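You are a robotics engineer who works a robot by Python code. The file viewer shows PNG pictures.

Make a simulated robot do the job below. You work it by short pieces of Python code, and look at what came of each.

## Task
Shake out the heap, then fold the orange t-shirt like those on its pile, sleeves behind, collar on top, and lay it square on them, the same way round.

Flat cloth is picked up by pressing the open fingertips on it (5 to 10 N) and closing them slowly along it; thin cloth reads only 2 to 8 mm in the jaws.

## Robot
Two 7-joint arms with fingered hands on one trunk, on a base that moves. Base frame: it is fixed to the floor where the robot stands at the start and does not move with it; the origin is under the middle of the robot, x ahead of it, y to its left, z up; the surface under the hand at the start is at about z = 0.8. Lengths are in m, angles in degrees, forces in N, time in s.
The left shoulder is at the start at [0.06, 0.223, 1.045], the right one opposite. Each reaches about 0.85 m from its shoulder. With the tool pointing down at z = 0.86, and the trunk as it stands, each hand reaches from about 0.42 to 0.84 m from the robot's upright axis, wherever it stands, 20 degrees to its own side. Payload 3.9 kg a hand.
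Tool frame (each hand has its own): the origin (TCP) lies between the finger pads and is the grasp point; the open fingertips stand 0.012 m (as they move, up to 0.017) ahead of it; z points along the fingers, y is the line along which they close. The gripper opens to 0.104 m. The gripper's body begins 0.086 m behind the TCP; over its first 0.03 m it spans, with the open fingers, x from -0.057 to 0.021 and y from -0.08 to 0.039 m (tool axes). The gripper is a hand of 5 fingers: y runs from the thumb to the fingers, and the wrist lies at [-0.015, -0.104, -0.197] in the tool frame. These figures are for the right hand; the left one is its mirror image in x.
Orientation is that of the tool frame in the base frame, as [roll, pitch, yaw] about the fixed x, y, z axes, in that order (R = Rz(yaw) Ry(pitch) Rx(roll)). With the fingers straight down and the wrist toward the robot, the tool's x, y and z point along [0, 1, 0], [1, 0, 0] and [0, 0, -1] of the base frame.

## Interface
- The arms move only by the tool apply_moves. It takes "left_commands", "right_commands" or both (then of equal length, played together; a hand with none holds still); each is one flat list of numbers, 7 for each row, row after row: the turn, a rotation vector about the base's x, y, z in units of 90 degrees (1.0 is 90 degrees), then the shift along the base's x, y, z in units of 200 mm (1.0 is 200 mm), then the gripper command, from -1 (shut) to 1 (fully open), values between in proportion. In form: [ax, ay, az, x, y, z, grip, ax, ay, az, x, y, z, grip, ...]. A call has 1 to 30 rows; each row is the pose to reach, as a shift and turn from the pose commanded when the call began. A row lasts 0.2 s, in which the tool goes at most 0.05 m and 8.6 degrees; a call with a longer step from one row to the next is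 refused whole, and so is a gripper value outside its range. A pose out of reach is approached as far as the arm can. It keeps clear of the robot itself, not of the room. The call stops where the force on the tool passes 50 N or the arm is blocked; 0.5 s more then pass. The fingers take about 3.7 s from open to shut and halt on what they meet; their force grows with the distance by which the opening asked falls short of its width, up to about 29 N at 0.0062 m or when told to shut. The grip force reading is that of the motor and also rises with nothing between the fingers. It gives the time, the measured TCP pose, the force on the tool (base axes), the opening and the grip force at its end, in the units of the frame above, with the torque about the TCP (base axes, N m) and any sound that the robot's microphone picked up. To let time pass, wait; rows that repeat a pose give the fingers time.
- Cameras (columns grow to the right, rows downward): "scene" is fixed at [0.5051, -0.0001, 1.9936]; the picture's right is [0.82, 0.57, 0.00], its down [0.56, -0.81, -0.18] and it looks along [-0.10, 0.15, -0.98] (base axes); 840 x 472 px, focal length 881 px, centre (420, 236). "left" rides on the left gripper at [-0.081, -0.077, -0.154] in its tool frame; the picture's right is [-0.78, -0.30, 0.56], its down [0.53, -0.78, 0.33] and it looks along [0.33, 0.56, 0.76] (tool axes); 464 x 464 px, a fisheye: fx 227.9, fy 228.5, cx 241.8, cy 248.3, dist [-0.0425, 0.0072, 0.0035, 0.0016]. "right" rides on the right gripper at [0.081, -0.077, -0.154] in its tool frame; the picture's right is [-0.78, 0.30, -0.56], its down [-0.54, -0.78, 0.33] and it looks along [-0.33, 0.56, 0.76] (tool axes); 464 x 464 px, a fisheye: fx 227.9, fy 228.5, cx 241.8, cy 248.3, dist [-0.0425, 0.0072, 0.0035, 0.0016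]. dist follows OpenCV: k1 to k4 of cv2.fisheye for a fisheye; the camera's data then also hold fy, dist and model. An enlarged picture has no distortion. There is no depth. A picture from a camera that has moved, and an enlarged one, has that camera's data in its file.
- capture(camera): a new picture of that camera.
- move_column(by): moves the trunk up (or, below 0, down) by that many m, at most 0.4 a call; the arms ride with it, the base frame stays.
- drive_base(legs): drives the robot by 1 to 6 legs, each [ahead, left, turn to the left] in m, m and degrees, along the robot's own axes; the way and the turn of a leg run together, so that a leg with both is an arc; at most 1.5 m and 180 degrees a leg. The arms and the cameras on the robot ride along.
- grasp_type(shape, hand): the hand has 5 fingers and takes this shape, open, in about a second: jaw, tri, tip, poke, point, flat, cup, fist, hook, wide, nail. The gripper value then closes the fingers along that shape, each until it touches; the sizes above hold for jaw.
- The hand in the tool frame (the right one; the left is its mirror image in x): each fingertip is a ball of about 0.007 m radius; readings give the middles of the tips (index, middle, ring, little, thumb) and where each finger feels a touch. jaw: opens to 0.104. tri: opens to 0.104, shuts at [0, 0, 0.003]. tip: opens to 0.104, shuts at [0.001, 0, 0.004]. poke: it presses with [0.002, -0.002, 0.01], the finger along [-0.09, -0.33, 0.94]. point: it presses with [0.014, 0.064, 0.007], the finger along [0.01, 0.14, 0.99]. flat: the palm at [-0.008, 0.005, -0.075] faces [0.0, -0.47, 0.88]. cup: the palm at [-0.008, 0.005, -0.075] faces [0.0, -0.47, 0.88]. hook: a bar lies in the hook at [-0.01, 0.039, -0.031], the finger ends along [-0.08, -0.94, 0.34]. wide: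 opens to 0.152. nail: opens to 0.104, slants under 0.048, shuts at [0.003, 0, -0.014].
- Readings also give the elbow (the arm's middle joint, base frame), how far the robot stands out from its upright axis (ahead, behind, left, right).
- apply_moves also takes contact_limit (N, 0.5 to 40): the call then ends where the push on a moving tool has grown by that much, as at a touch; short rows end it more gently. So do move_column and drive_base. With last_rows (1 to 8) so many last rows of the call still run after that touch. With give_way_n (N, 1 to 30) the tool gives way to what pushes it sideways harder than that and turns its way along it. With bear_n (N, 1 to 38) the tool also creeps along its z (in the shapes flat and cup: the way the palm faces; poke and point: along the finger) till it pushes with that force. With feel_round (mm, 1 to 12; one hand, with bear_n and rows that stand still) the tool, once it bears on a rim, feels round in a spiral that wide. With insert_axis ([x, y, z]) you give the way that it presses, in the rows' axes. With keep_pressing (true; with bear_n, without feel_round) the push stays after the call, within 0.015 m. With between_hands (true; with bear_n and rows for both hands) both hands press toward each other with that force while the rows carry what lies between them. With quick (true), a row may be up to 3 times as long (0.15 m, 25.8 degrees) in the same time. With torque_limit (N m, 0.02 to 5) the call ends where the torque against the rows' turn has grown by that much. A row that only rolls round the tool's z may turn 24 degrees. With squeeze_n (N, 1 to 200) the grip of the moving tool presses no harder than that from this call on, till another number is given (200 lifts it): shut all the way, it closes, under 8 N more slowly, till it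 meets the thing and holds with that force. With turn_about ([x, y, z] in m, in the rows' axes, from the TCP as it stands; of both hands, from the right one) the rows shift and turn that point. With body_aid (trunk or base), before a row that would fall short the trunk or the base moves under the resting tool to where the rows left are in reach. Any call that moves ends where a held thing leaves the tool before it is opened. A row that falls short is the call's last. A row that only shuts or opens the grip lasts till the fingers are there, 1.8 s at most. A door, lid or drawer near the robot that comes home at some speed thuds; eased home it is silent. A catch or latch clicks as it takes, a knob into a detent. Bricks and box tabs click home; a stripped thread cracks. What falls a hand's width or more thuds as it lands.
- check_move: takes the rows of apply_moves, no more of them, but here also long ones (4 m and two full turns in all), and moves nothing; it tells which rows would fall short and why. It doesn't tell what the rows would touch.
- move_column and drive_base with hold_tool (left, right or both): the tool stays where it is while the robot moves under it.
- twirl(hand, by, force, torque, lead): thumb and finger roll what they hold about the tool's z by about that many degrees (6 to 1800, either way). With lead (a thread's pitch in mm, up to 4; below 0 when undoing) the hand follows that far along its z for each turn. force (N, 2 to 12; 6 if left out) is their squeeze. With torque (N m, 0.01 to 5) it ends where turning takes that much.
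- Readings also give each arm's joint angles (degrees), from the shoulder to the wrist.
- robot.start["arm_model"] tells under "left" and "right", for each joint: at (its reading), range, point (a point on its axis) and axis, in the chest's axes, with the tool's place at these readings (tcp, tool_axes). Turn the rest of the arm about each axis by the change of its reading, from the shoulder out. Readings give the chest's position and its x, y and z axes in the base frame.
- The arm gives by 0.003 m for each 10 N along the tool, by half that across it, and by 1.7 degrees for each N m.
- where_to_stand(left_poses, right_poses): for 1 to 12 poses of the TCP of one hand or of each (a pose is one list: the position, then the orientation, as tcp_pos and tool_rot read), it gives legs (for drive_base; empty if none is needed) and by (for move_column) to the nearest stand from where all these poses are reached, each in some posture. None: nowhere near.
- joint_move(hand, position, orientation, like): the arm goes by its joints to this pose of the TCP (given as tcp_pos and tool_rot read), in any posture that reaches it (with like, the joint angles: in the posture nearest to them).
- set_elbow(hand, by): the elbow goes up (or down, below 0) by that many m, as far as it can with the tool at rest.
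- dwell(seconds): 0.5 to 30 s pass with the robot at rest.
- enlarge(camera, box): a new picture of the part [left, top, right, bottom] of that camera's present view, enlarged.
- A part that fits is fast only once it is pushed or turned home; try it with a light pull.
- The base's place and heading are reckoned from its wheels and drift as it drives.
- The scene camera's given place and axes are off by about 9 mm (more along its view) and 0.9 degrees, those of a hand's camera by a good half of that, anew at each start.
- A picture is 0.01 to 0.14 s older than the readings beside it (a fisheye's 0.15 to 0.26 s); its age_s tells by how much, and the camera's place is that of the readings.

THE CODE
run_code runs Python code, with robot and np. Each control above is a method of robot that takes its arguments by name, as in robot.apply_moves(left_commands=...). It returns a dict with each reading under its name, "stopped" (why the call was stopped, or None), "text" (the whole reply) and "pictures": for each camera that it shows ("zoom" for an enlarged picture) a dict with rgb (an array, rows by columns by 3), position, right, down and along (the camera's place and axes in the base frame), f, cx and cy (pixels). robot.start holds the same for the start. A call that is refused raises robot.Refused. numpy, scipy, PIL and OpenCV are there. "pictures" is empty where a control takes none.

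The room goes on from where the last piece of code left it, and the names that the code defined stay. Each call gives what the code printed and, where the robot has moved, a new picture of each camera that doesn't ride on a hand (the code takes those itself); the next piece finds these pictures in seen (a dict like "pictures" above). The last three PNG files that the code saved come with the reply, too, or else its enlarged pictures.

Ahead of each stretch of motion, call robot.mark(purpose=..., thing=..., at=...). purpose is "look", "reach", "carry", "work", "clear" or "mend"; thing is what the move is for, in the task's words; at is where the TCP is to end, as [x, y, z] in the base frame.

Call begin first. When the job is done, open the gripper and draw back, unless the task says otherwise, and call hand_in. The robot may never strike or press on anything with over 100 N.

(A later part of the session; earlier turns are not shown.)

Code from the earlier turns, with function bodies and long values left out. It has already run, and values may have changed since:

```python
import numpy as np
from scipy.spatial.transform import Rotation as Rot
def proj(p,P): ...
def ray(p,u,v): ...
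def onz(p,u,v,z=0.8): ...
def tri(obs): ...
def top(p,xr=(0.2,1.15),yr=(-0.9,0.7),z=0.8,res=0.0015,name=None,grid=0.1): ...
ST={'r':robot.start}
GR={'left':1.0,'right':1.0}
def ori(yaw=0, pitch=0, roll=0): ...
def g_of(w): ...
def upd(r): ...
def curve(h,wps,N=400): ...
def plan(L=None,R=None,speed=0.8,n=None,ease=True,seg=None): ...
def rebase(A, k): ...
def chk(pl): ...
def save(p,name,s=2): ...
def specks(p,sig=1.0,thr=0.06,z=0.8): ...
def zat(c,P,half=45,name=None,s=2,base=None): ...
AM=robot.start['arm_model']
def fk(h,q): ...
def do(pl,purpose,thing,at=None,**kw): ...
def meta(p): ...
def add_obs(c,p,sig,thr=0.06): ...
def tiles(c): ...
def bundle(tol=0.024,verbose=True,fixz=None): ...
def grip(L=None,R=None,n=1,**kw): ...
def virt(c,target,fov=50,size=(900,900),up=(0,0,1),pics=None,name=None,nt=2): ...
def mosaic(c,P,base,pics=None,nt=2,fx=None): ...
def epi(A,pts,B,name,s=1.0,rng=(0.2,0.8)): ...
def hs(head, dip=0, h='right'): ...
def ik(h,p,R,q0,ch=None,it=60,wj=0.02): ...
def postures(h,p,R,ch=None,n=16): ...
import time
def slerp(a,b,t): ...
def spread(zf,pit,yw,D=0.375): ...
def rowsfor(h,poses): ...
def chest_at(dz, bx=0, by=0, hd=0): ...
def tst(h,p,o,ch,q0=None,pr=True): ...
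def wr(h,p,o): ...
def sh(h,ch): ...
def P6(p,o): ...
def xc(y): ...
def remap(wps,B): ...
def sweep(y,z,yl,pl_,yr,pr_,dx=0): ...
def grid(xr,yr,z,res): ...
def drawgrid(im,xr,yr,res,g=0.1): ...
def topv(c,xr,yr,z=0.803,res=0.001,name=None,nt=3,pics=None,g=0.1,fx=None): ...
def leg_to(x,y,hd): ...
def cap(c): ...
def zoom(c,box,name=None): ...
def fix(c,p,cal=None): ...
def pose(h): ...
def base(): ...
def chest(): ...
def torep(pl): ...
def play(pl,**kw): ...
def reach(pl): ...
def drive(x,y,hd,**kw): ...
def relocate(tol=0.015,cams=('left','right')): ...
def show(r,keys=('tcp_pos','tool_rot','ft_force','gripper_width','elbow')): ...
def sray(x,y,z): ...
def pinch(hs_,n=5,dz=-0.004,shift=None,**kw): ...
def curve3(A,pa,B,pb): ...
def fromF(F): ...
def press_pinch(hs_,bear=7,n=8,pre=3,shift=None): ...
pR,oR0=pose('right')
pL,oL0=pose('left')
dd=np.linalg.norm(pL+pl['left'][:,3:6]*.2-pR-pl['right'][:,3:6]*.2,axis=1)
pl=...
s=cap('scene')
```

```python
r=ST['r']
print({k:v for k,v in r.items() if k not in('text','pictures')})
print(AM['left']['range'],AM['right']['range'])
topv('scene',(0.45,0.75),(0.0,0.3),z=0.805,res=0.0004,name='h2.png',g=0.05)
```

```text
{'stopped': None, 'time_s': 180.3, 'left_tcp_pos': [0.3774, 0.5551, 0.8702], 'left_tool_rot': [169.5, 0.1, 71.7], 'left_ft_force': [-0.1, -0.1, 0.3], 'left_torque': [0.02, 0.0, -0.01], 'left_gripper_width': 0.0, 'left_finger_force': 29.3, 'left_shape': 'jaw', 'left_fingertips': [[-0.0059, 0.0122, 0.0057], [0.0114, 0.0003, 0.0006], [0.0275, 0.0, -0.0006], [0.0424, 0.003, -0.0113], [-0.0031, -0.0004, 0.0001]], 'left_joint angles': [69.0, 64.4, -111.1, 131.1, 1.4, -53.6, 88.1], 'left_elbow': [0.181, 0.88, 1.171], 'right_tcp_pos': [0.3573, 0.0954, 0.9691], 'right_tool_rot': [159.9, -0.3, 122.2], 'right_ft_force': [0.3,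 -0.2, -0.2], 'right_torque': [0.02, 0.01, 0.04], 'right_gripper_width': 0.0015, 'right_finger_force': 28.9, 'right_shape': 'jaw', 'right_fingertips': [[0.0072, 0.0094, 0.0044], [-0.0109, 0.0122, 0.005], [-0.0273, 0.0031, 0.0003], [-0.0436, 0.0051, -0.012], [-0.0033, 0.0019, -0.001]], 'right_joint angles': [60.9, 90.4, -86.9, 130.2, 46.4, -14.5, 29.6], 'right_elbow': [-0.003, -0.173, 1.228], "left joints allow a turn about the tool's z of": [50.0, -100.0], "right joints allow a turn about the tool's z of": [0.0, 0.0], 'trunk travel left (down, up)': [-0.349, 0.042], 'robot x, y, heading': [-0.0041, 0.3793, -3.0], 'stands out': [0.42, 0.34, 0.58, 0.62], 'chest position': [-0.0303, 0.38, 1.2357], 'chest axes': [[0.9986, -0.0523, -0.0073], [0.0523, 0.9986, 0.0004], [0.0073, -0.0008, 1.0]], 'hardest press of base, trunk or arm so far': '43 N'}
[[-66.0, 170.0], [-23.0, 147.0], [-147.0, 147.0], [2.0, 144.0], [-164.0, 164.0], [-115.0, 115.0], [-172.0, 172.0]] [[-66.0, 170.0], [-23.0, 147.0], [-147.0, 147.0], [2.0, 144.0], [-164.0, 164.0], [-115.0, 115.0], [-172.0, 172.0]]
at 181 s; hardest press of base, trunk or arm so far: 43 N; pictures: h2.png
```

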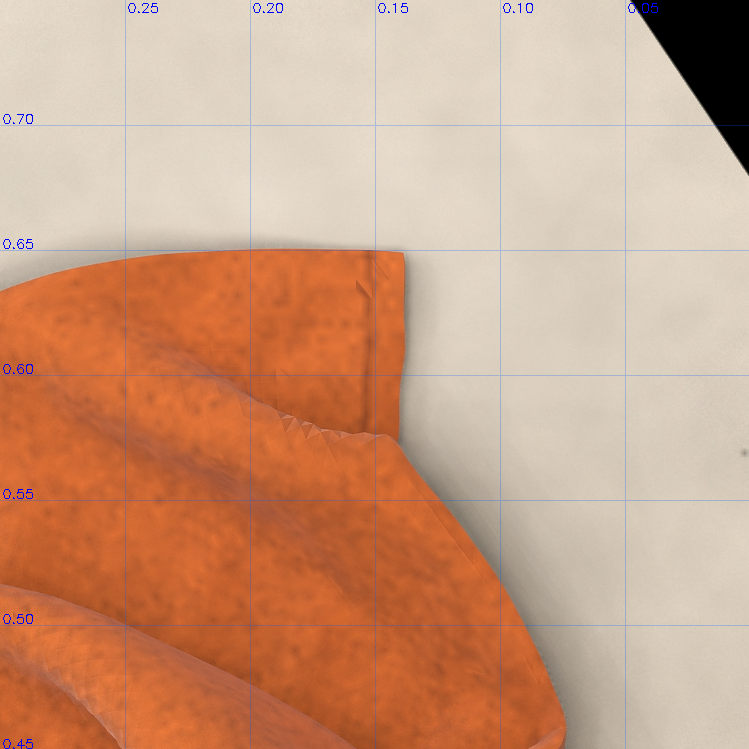

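```python
qL=np.array(ST['r']['left_joint angles']); qR=np.array(ST['r']['right_joint angles'])
def track(h,wps,ch,q0,n=6,pr=True):
    q=np.array(q0,float); worst=0
    for (p0,o0),(p1,o1) in zip(wps[:-1],wps[1:]):
        for t in np.linspace(0,1,n+1)[1:]:
            p=np.array(p0)*(1-t)+np.array(p1)*t; o=Rot.from_rotvec((o1*o0.inv()).as_rotvec()*t)*o0
            q,e,a,el=ik(h,p,o,q,ch,it=25); worst=max(worst,e+a/500)
        if pr: print(' ',h,np.round(p1,2),'OK ' if worst<0.004 else 'BAD',np.round(q),round(e,3),round(a,1),'el',np.round(el,2),'d',round(np.linalg.norm(wr(h,p1,o1)-sh(h,ch)),3))
    return q
for B in [(0.0,0.40,-22),(0.0,0.40,-32)]:
    ch=chest_at(0.184,*B); print(B,np.round(sh('left',ch),2),np.round(sh('right',ch),2))
    WL=[((0.45,0.4,0.95),ori(-45,0)),((0.626,0.175,0.817),ori(-80,0)),((0.68,0.3,1.1),ori(-70,35)),((0.74,0.42,1.5),ori(-60,70)),((0.73,0.15,1.2),ori(-60,60))]
    track('left',WL,ch,qL)
    WR=[((0.36,0.1,0.97),ori(32,20)),((0.33,0.25,1.15),ori(45,20)),((0.31,0.42,1.5),ori(60,45)),((0.30,0.15,1.2),ori(60,20))]
    track('right',WR,ch,qR)
```

```text
(0.0, 0.4, -22) [0.1  0.6  1.23] [-0.07  0.19  1.23]
  left [0.63 0.18 0.82] BAD [ 69.  -8. -75.   3. 108. -49. -66.] 0.03 0.7 el [0.35 0.43 1.12] d 0.655
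  left [0.68 0.3  1.1 ] BAD [ 128.  -22.  -75.    3.  112. -114. -171.] 0.42 156.9 el [0.26 0.38 1.42] d 0.543
  left [0.74 0.42 1.5 ] BAD [ 164.  -22.  -71.    3.  125. -114. -171.] 0.615 179.8 el [0.12 0.44 1.52] d 0.595
  left [0.73 0.15 1.2 ] BAD [ 51.  18. -27.  79. 111. -23. -83.] 0.107 23.1 el [0.37 0.59 1.05] d 0.592
  right [0.33 0.25 1.15] OK  [ 86.  49. -71. 129.  83. -49.  17.] 0.0 0.0 el [ 0.05 -0.12  1.22] d 0.309
  right [0.31 0.42 1.5 ] OK  [113.  17. -49.  99.  99. -51.  22.] 0.0 0.0 el [0.17 0.   1.37] d 0.441
  right [0.3  0.15 1.2 ] OK  [ 70.  54. -40. 115. 115. -72. -22.] 0.0 0.0 el [ 0.01 -0.12  1.18] d 0.373
(0.0, 0.4, -32) [0.13 0.58 1.23] [-0.11  0.2   1.23]
  left [0.63 0.18 0.82] OK  [ 68.  15. -82.  30. 105. -43. -48.] 0.0 0.0 el [0.42 0.48 1.11] d 0.619
  left [0.68 0.3  1.1 ] OK  [ 65.  57. -56.  81. 110. -33. -37.] 0.0 0.0 el [0.42 0.71 1.16] d 0.506
  left [0.74 0.42 1.5 ] OK  [ 90.  51. -29.  60. 107. -45. -36.] 0.0 0.0 el [0.44 0.68 1.25] d 0.566
  left [0.73 0.15 1.2 ] OK  [ 64.  29. -39.  65.  89. -16. -35.] 0.0 0.0 el [0.44 0.56 1.12] d 0.554
  right [0.33 0.25 1.15] OK  [ 88.  37. -73. 121.  87. -47.   9.] 0.0 0.0 el [ 0.03 -0.1   1.23] d 0.347
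  right [0.31 0.42 1.5 ] OK  [112.   8. -48.  93. 104. -49.  13.] 0.0 0.0 el [0.13 0.02 1.36] d 0.464
  right [0.3  0.15 1.2 ] OK  [ 74.  39. -44. 106. 112. -76. -26.] 0.0 0.0 el [ 0.01 -0.1   1.17] d 0.41
at 181 s; hardest press of base, trunk or arm so far: 43 N; pictures: none, as the robot has not moved
```

```python
g42=g_of(0.042); print(g42)
robot.mark(purpose='clear',thing='orange t-shirt collar',at=[0.58,0.575,0.96])
r=grip(L=g_of(0.035))
pl=plan(L=[((0.385,0.565,0.93),ori(-22,8),g42),((0.46,0.575,0.97),ori(-33,4),g42),((0.58,0.575,0.96),ori(-50,0),g42)])
r=do(pl,'reach','hem corner of the orange t-shirt')
save(cap('left'),'l.png',1.5)
```

```text
-0.19230769230769218
t 181.8 stopped: None ['hardest press of base, trunk or arm so far: 43 N']
  left tcp_pos=[0.3773, 0.5553, 0.8701] tool_rot=[169.5, 0.1, 71.7] ft_force=[-0.2, -0.1, 0.0] gripper_width=0.0366 elbow=[0.181, 0.88, 1.171]
  right tcp_pos=[0.3572, 0.0955, 0.9693] tool_rot=[159.8, -0.3, 122.3] ft_force=[0.2, -0.1, -0.4] gripper_width=0.0015 elbow=[-0.003, -0.173, 1.228]
t 185.0 stopped: None ['hardest press of base, trunk or arm so far: 43 N']
  left tcp_pos=[0.5757, 0.5716, 0.9595] tool_rot=[-179.5, 0.0, 40.2] ft_force=[0.1, 0.0, -0.3] gripper_width=0.0418 elbow=[0.271, 0.814, 1.237]
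  right tcp_pos=[0.3581, 0.0954, 0.969] tool_rot=[159.9, -0.4, 122.2] ft_force=[0.1, -0.3, -0.4] gripper_width=0.0015 elbow=[-0.004, -0.173, 1.227]
at 185 s; hardest press of base, trunk or arm so far: 43 N; pictures: scene, l.png
```

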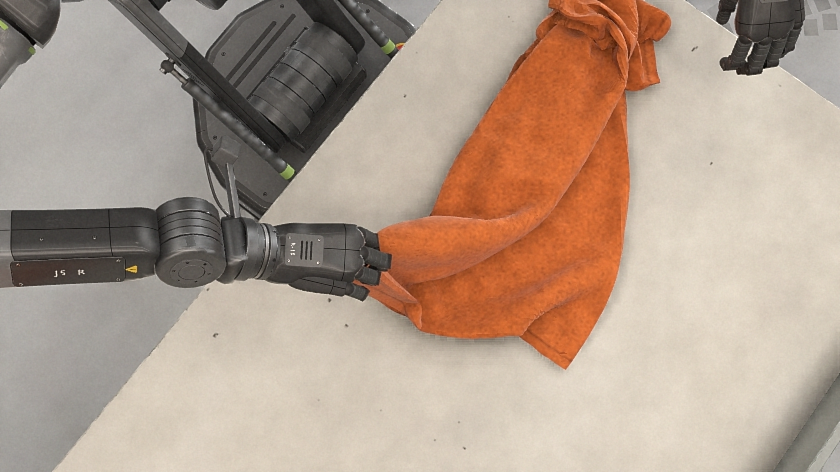

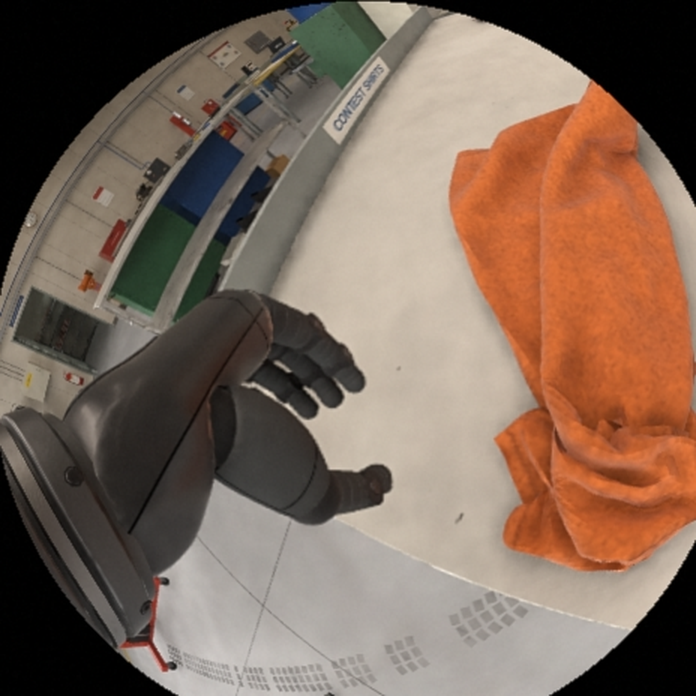

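```python
print(pose('left')[0],pose('right')[0],base(),GR)
qL=np.array(ST['r']['left_joint angles']); qR=np.array(ST['r']['right_joint angles'])
B=(0.0,0.365,-33); ch=chest_at(0.184,*B)
WL=[((0.60,0.24,0.96),ori(-80,0)),((0.628,0.175,0.817),ori(-85,0)),((0.68,0.3,1.1),ori(-75,35)),((0.74,0.45,1.52),ori(-65,70)),((0.72,0.08,1.15),ori(-65,50))]
track('left',WL,ch,qL)
WR=[((0.36,0.1,0.97),ori(32,20)),((0.33,0.25,1.15),ori(50,20)),((0.31,0.45,1.52),ori(70,45)),((0.29,0.10,1.15),ori(65,20))]
track('right',WR,ch,qR)
```

```text
[0.57884668 0.57533968 0.9595    ] [0.36089146 0.09930216 0.969     ] (array([-0.00109663,  0.38347232,  0.        ]), np.float64(-3.042747769496312)) {'left': -0.19230769230769218, 'right': -1.0}
  left [0.63 0.18 0.82] OK  [ 66.  23. -79.  38. 105. -46. -53.] 0.0 0.0 el [0.43 0.48 1.11] d 0.608
  left [0.68 0.3  1.1 ] OK  [ 57.  59. -44.  78. 117. -43. -49.] 0.0 0.0 el [0.41 0.69 1.15] d 0.514
  left [0.74 0.45 1.52] OK  [ 97.  51. -19.  45. 106. -63. -44.] 0.0 0.0 el [0.44 0.64 1.28] d 0.597
  left [0.72 0.08 1.15] OK  [ 64.  22. -33.  57.  84. -28. -39.] 0.0 0.0 el [0.43 0.49 1.11] d 0.573
  right [0.33 0.25 1.15] OK  [ 87.  31. -74. 119.  89. -48.   7.] 0.0 0.0 el [ 0.05 -0.12  1.22] d 0.356
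  right [0.31 0.45 1.52] OK  [114.  -5. -46.  80. 112. -51.   0.] 0.0 0.0 el [0.16 0.05 1.37] d 0.51
  right [0.29 0.1  1.15] OK  [ 66.  39. -43. 105. 113. -78. -37.] 0.0 0.0 el [-0.01 -0.13  1.14] d 0.417
at 185 s; hardest press of base, trunk or arm so far: 43 N; pictures: none, as the robot has not moved
```

```python
robot.mark(purpose='reach',thing='hem corner of the orange t-shirt',at=[0.60,0.24,0.96])
r=drive(0.0,0.355,-33,hold_tool='right')
print(pose('left')[0],pose('right')[0],base())
relocate()
print(pose('left')[0],pose('right')[0],base())
topv('left',(0.5,0.75),(0.05,0.3),z=0.805,res=0.0004,name='h2.png',g=0.05)
```

```text
t 189.8 stopped: None ['hardest press of base, trunk or arm so far: 43 N']
  left tcp_pos=[0.5966, 0.2264, 0.9597] tool_rot=[-179.5, 0.0, 10.0] ft_force=[-0.1, 0.0, 0.1] gripper_width=0.0418 elbow=[0.454, 0.589, 1.238]
  right tcp_pos=[0.3571, 0.0942, 0.9697] tool_rot=[160.0, -0.4, 121.7] ft_force=[0.4, -0.5, -0.4] gripper_width=0.0015 elbow=[-0.036, -0.156, 1.169]
[-0.0024, 0.3499, -33.3]
[0.59948913 0.23012418 0.9597    ] [0.35989056 0.09810291 0.9697    ] (array([0.00058144, 0.35407106, 0.        ]), np.float64(-33.342747769496306))
matched 24 of 24 spread [0.54 1.03] shift mm [-1.4 -1.8] deg 0.02 rms mm 0.87
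[0.59802874 0.22842338 0.9597    ] [0.3584707  0.09632859 0.9697    ] (array([-0.00091695,  0.35218648,  0.        ]), np.float64(-33.325167533757124))
at 190 s; hardest press of base, trunk or arm so far: 43 N; pictures: scene, h2.png
```

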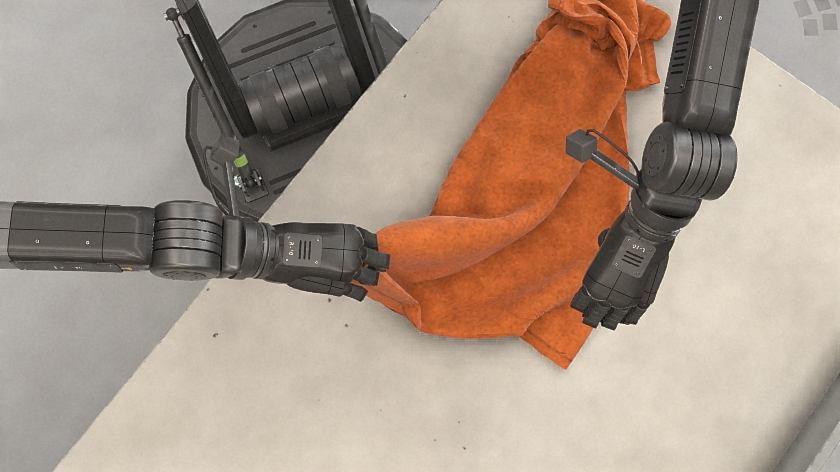

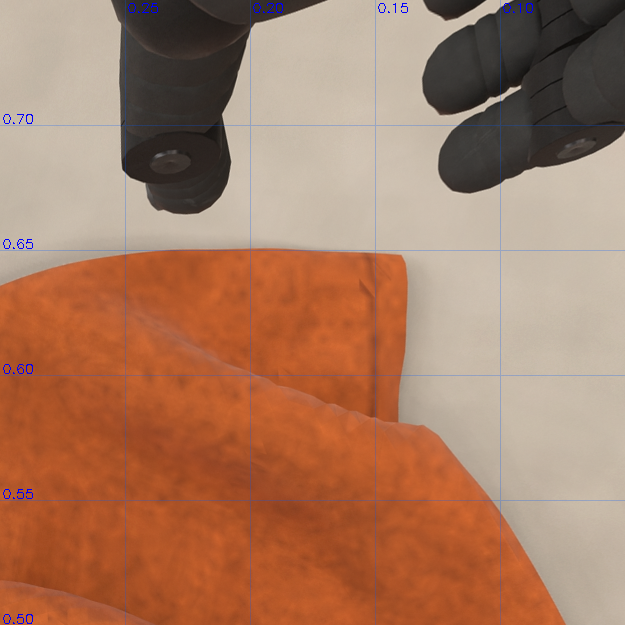

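```python
o=ori(-87,0)
pl=plan(L=[((0.622,0.184,0.865),o,g42),((0.627,0.176,0.818),o,g42)],speed=0.7)
r=do(pl,'reach','hem corner of the orange t-shirt')
r=press_pinch(['left'],bear=6)
save(cap('left'),'l.png',1.5)
V=virt('left',pose('left')[0],fov=45,name='v.png')
```

```text
t 192.5 stopped: None ['hardest press of base, trunk or arm so far: 43 N']
  left tcp_pos=[0.625, 0.1733, 0.8181] tool_rot=[-179.9, 0.1, 3.3] ft_force=[-0.1, -0.1, 0.2] gripper_width=0.0418 elbow=[0.439, 0.482, 1.133]
  right tcp_pos=[0.3567, 0.0936, 0.9696] tool_rot=[160.0, -0.4, 121.7] ft_force=[0.4, -0.3, -0.3] gripper_width=0.0015 elbow=[-0.037, -0.156, 1.168]
t 196.7 stopped: None ['hardest press of base, trunk or arm so far: 43 N']
  left tcp_pos=[0.6246, 0.1725, 0.8124] tool_rot=[179.8, 0.2, 3.3] ft_force=[-1.4, 0.6, 7.3] gripper_width=0.0081 elbow=[0.437, 0.478, 1.127]
  right tcp_pos=[0.356, 0.0937, 0.9699] tool_rot=[159.9, -0.4, 121.7] ft_force=[0.3, -0.3, -0.3] gripper_width=0.0015 elbow=[-0.036, -0.156, 1.168]
left 29.0 None [[-0.0044, 0.012, 0.0042], [0.0108, 0.0106, 0.0033], [0.0263, 0.0071, -0.0004], [0.0433, 0.0084, -0.0115], [0.0009, -0.0015, -0.001]]
at 197 s; hardest press of base, trunk or arm so far: 43 N; pictures: scene, l.png, v.png
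```

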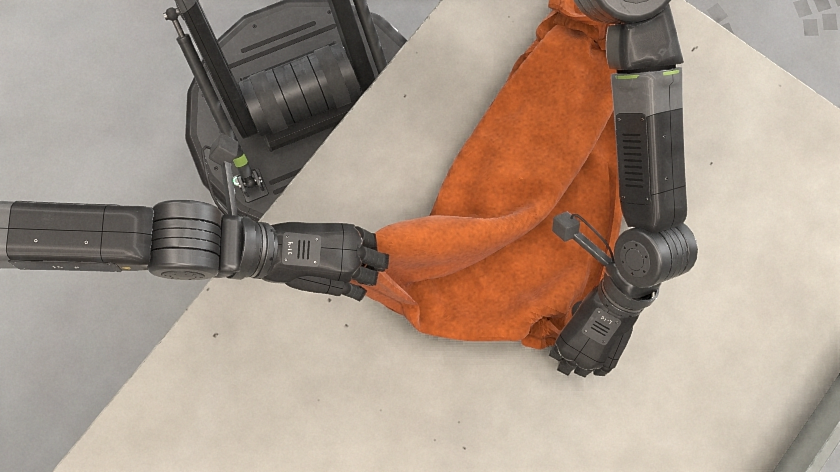

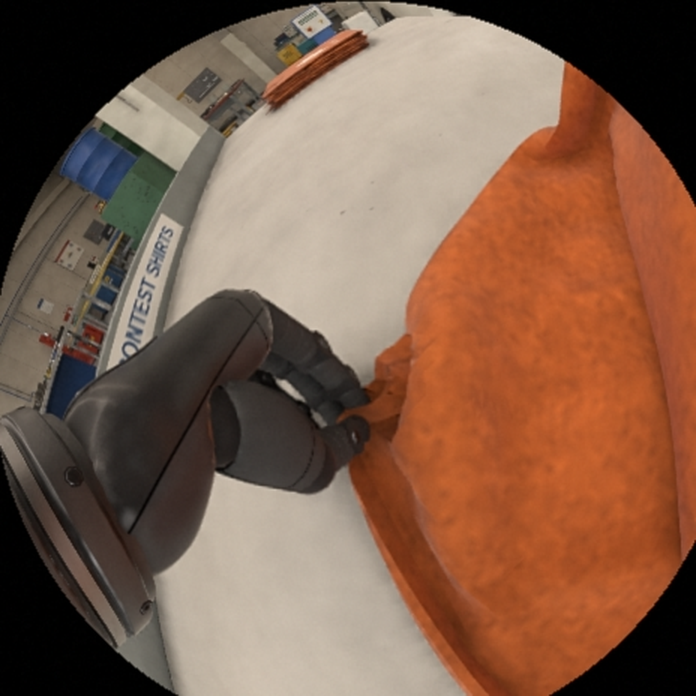

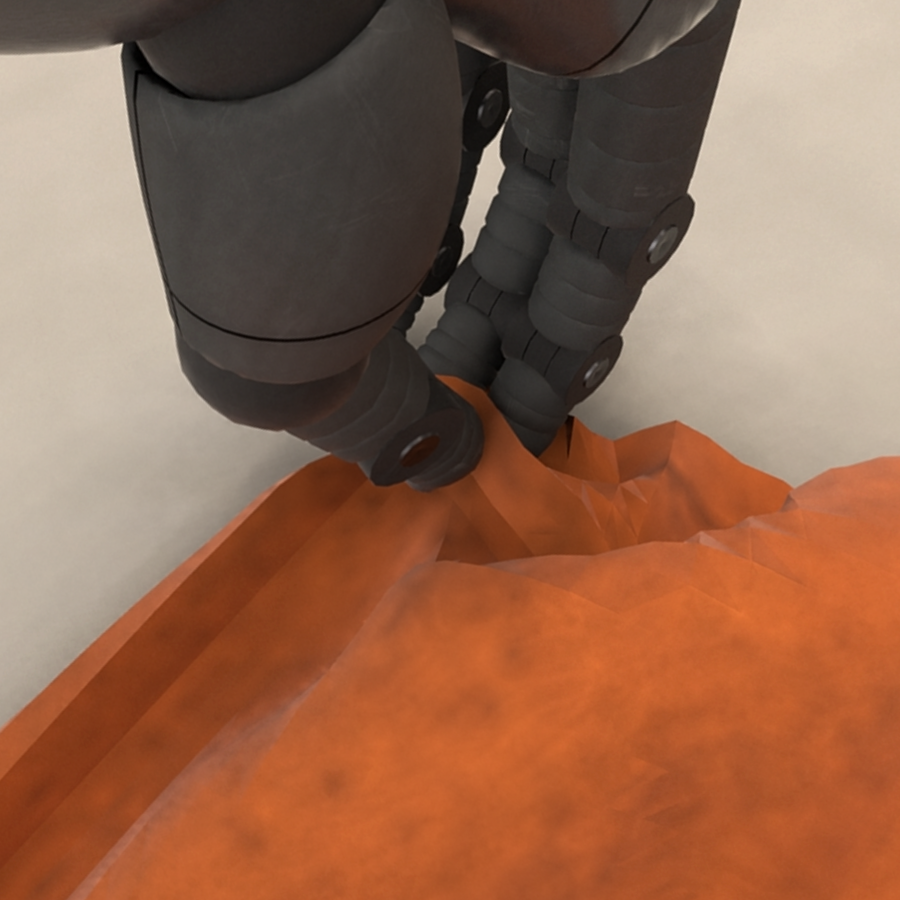

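```python
pl=plan(L=[((0.64,0.19,0.90),ori(-85,8)),((0.68,0.30,1.15),ori(-77,38)),((0.715,0.44,1.52),ori(-68,70))],
        R=[((0.35,0.14,1.00),ori(38,20)),((0.33,0.29,1.17),ori(55,25)),((0.325,0.46,1.52),ori(72,45))],speed=0.9)
print(reach(pl)); print({h:len(a) for h,a in pl.items()})
r=do(pl,'work','orange t-shirt')
save(cap('left'),'l.png',1.5); save(cap('right'),'r.png',1.5)
```

```text
(True, 'every row is in reach')
{'left': 21, 'right': 21}
t 202.3 stopped: None ['hardest press of base, trunk or arm so far: 43 N']
  left tcp_pos=[0.7135, 0.4383, 1.5164] tool_rot=[110.0, -0.2, 22.1] ft_force=[-0.3, 0.1, -0.4] gripper_width=0.0009 elbow=[0.414, 0.686, 1.292]
  right tcp_pos=[0.3229, 0.4579, 1.5206] tool_rot=[135.0, 0.3, 162.0] ft_force=[0.2, -0.4, -1.1] gripper_width=0.0015 elbow=[0.135, 0.037, 1.414]
at 203 s; hardest press of base, trunk or arm so far: 43 N; pictures: scene, l.png, r.png
```

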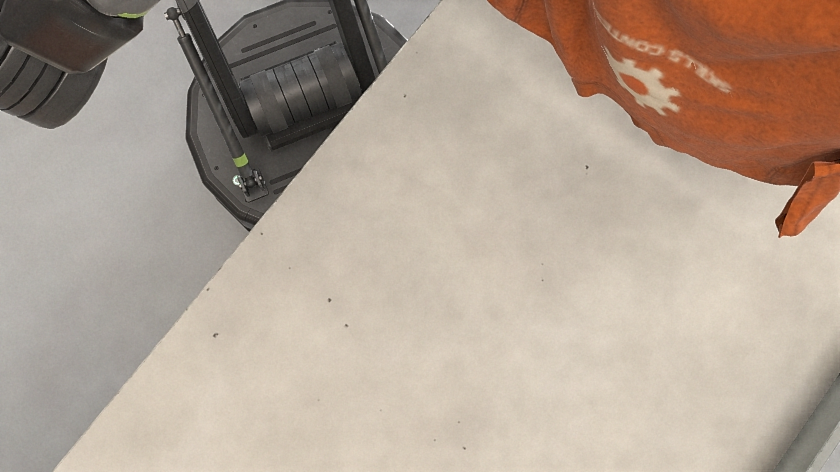

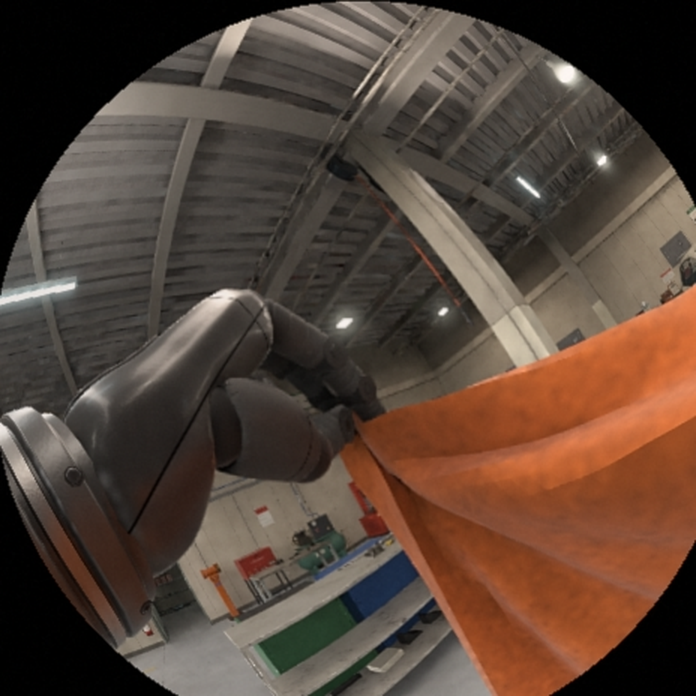

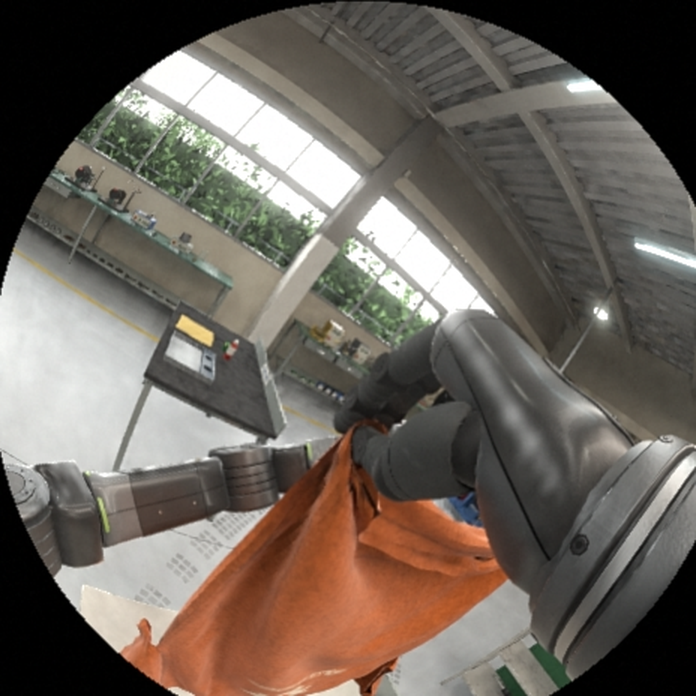

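```python
S=zoom('scene',[470,0,840,260],'z.png')
V=virt('right',(0.5,0.47,1.0),fov=80,size=(1000,900),up=(0,1,0),name='v.png')
V2=virt('left',(0.4,0.44,1.35),fov=100,size=(900,900),name='v2.png')
```

```text
at 206 s; hardest press of base, trunk or arm so far: 43 N; pictures: z.png, v.png, v2.png
```

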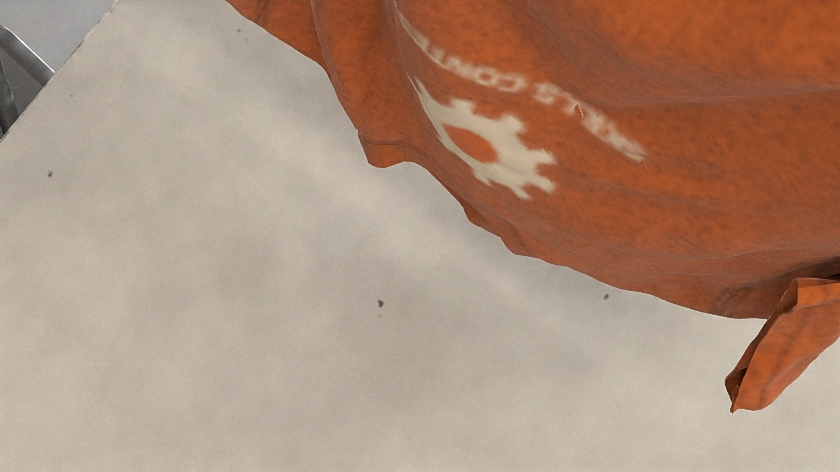

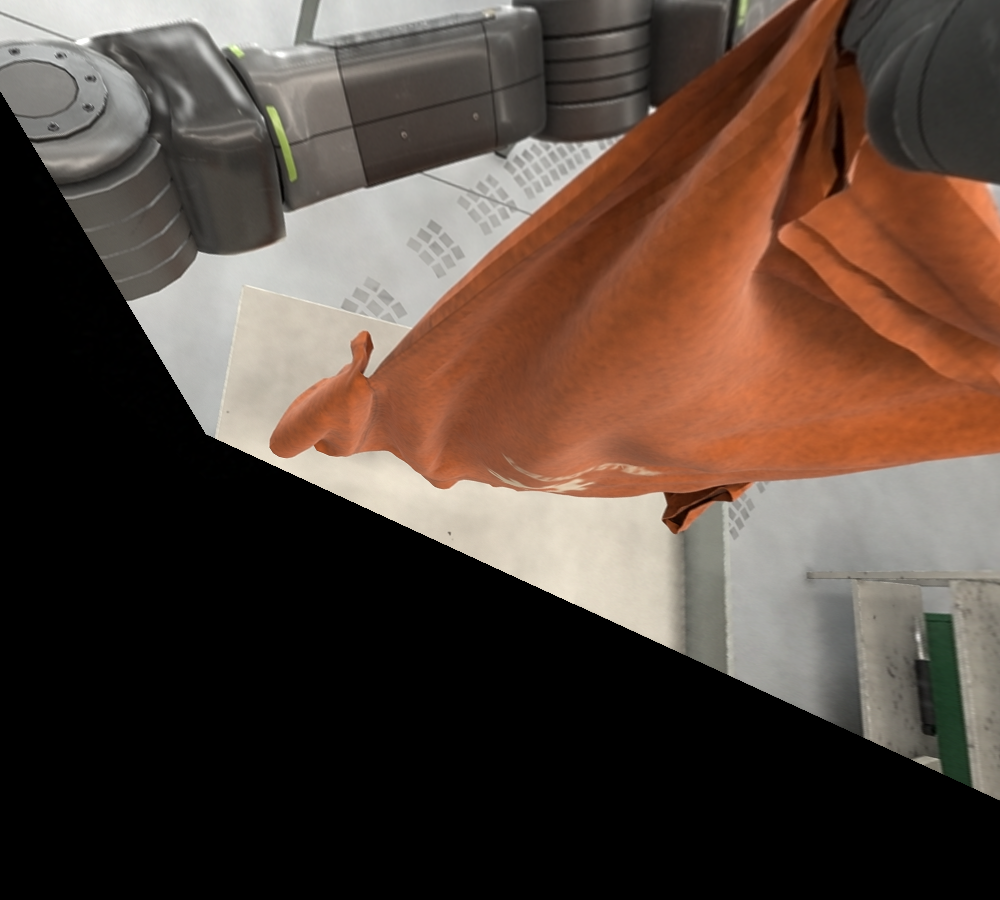

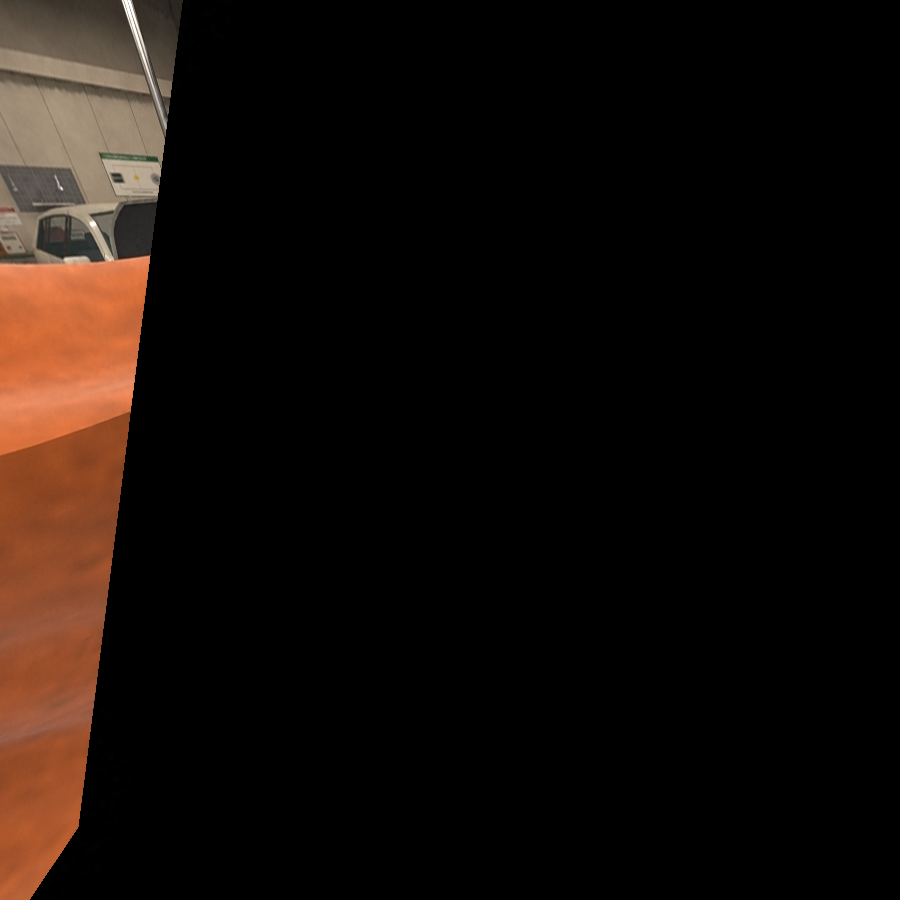

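```python
Sf=fix('scene',S)
for a,b in [((733,411),(676,533)),((385,166),(443,488)),((643,157),(660,473)),((520,254),(520,492))]:
    print(tri([(Sf,*a),(V,*b)]))
save(cap('right'),'r.png',2)
```

```text
(array([0.73915286, 0.385292  , 1.01423897]), [0.0004484703090945945, 0.0004484703090947172])
(array([0.47045502, 0.43945994, 0.91017669]), [0.0030509866208034086, 0.0030509866208033795])
(array([0.59444235, 0.42855123, 1.14959592]), [7.547973866450038e-05, 7.547973866440685e-05])
(array([0.58433332, 0.44327197, 0.89704402]), [0.002797607995393049, 0.0027976079953928278])
at 206 s; hardest press of base, trunk or arm so far: 43 N; pictures: r.png
```

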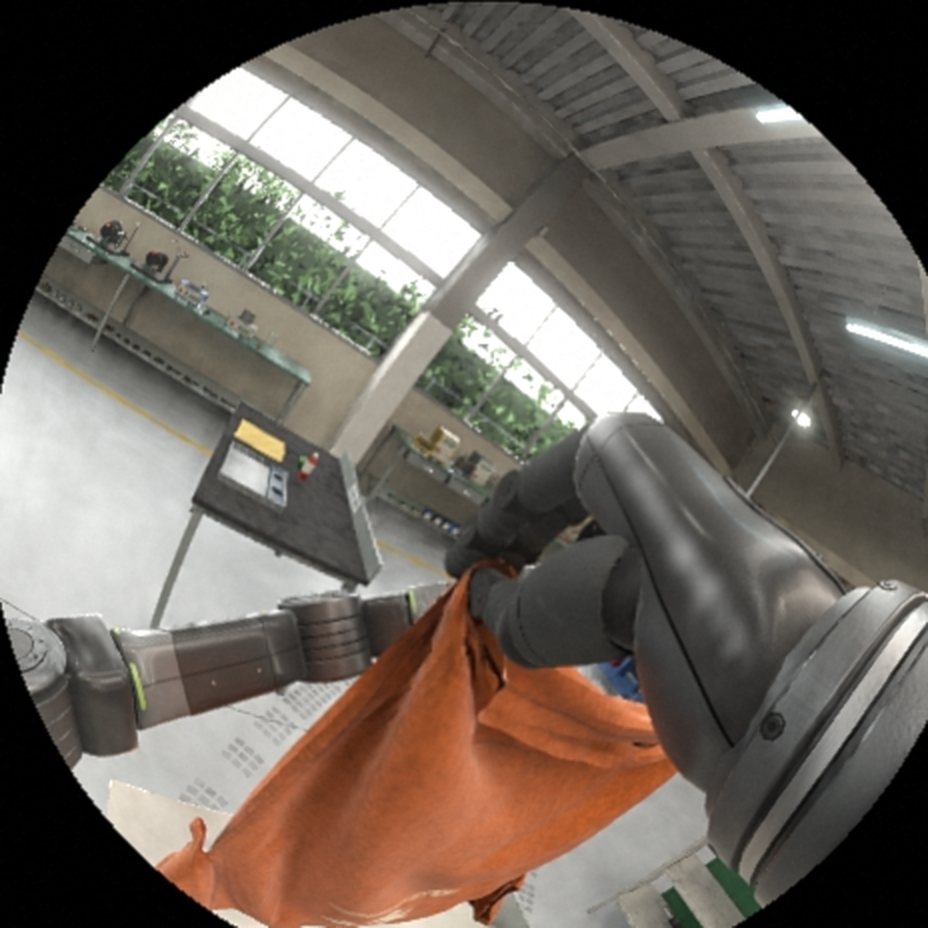

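```python
pl=plan(L=[((0.728,0.445,1.475),ori(-72,62))],R=[((0.303,0.468,1.475),ori(72,25))],speed=0.5)
r=do(pl,'work','orange t-shirt')
r=upd(robot.dwell(seconds=0.5)); show(r)
V=virt('right',(0.5,0.47,1.15),fov=95,size=(1000,900),up=(0,1,0),name='v.png')
save(cap('left'),'l.png',1.5)
```

```text
t 207.6 stopped: None ['hardest press of base, trunk or arm so far: 43 N']
  left tcp_pos=[0.7263, 0.4431, 1.4751] tool_rot=[118.0, 0.2, 17.9] ft_force=[-1.3, -0.1, -0.7] gripper_width=0.0009 elbow=[0.421, 0.667, 1.303]
  right tcp_pos=[0.3016, 0.4668, 1.4749] tool_rot=[155.0, -0.4, 162.0] ft_force=[1.6, -0.6, -1.1] gripper_width=0.0015 elbow=[0.094, 0.073, 1.475]
t 208.1 stopped: None ['hardest press of base, trunk or arm so far: 43 N']
  left tcp_pos=[0.7263, 0.4436, 1.4747] tool_rot=[118.0, 0.2, 18.0] ft_force=[-1.0, 0.0, -0.5] gripper_width=0.0009 elbow=[0.421, 0.668, 1.303]
  right tcp_pos=[0.3017, 0.4668, 1.4752] tool_rot=[154.9, -0.4, 162.0] ft_force=[1.6, -0.5, -1.0] gripper_width=0.0015 elbow=[0.094, 0.073, 1.475]
at 209 s; hardest press of base, trunk or arm so far: 43 N; pictures: scene, v.png, l.png
```

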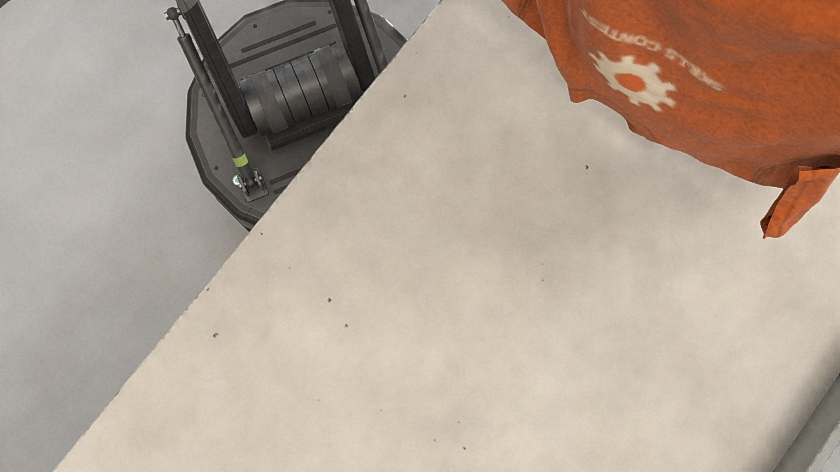

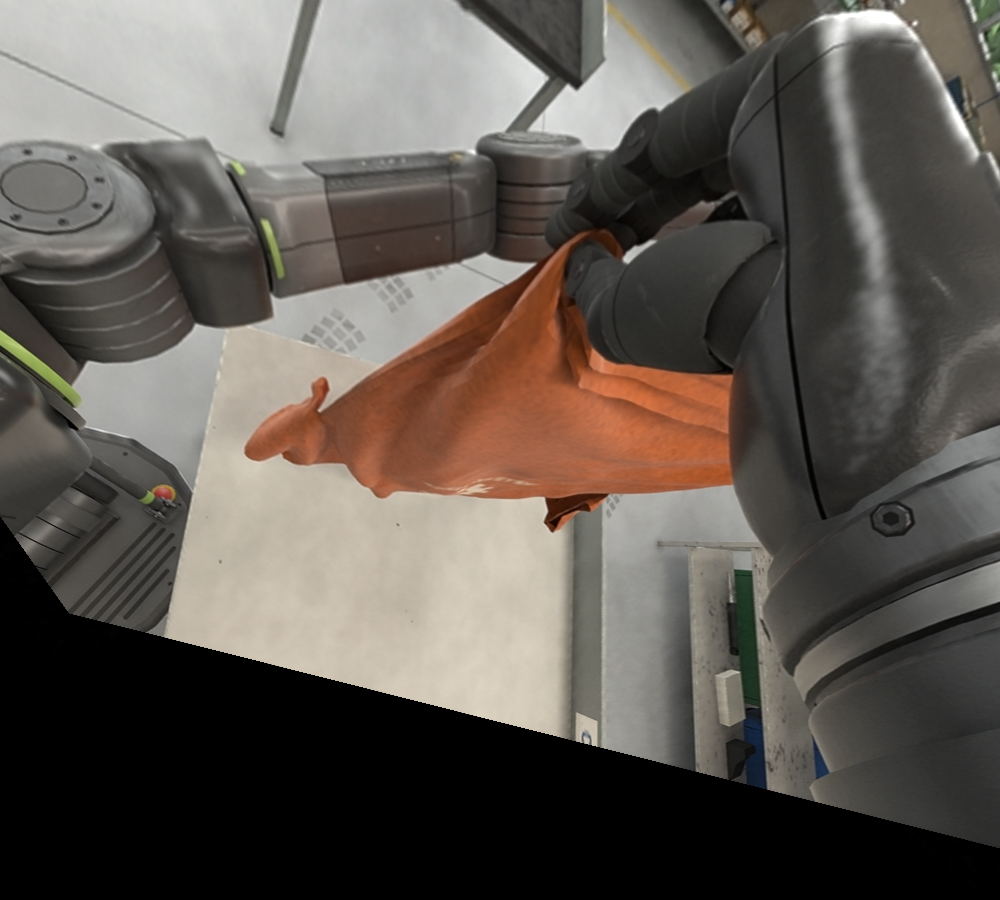

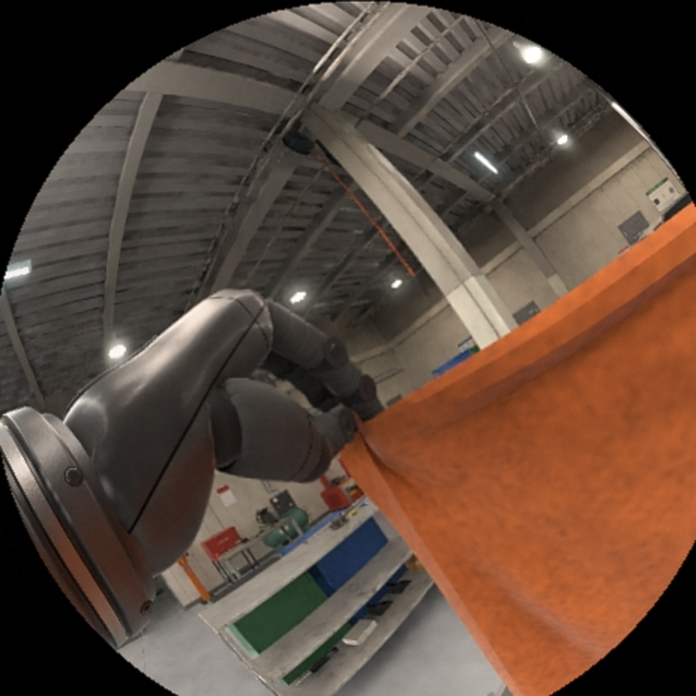

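```python
dy=np.array([0.04,0.10,0.16,0.22,0.275,0.325,0.36,0.375]); dz=np.array([0.02,0.06,0.11,0.165,0.22,0.275,0.32,0.34])
pL,oL=pose('left'); pR,oR=pose('right')
def sl(o0,o1,t): return Rot.from_rotvec((o1*o0.inv()).as_rotvec()*t)*o0
pl={'left':rowsfor('left',[(pL+[-0.061*a,-a,-b],sl(oL,ori(-72,45),a/dy[-1])) for a,b in zip(dy,dz)]),
    'right':rowsfor('right',[(pR+[-0.061*a,-a,-b],sl(oR,ori(66,28),a/dy[-1])) for a,b in zip(dy,dz)])}
print(reach(pl))
r=do(pl,'carry','orange t-shirt',quick=True)
V=virt('right',(0.5,0.35,0.85),fov=85,size=(1000,900),name='v.png')
```

```text
(True, 'every row is in reach')
t 212.3 stopped: None ['hardest press of base, trunk or arm so far: 43 N']
  left tcp_pos=[0.7034, 0.0683, 1.1349] tool_rot=[135.0, -0.2, 17.8] ft_force=[-0.9, -0.1, -0.2] gripper_width=0.0009 elbow=[0.453, 0.506, 1.18]
  right tcp_pos=[0.2789, 0.0905, 1.134] tool_rot=[152.1, 0.1, 156.3] ft_force=[1.5, -0.4, -0.6] gripper_width=0.0015 elbow=[-0.07, -0.167, 1.204]
at 213 s; hardest press of base, trunk or arm so far: 43 N; pictures: scene, v.png
```

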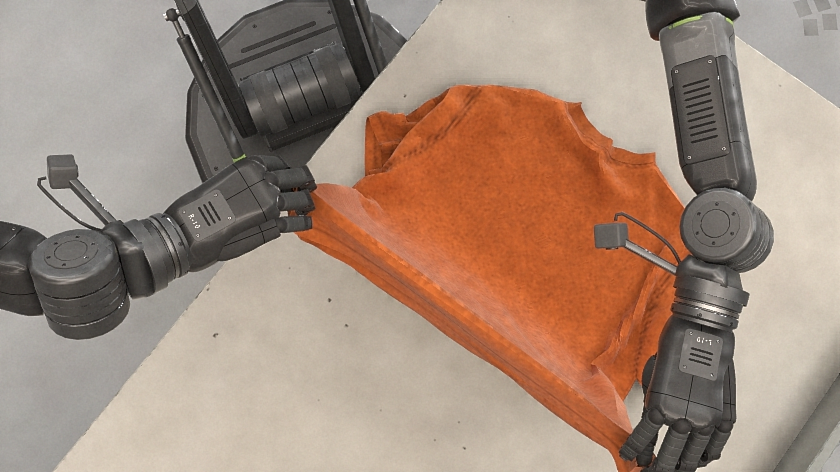

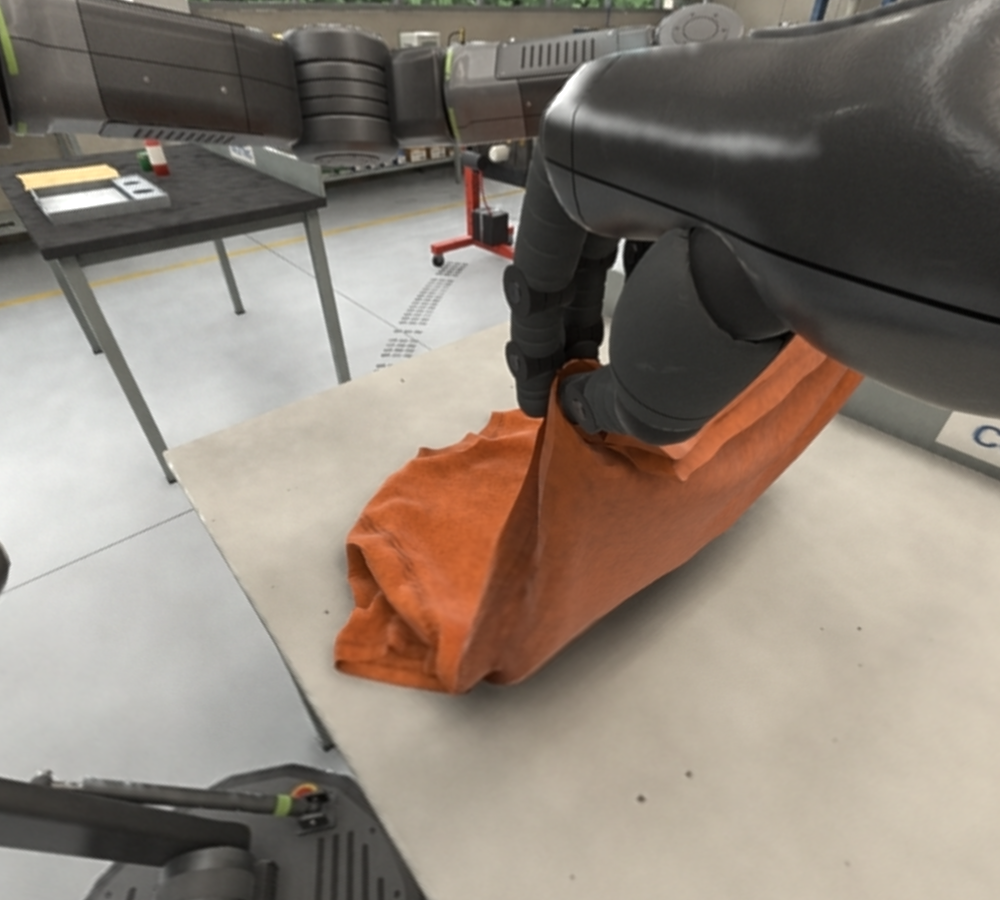

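```python
topv('scene',(0.15,0.95),(-0.05,0.55),z=0.805,res=0.0007,name='t.png',g=0.1)
V=virt('right',(0.3,0.25,0.81),fov=40,size=(1000,900),name='v.png')
save(cap('left'),'l.png',1.5)
```

```text
at 213 s; hardest press of base, trunk or arm so far: 43 N; pictures: t.png, v.png, l.png
```

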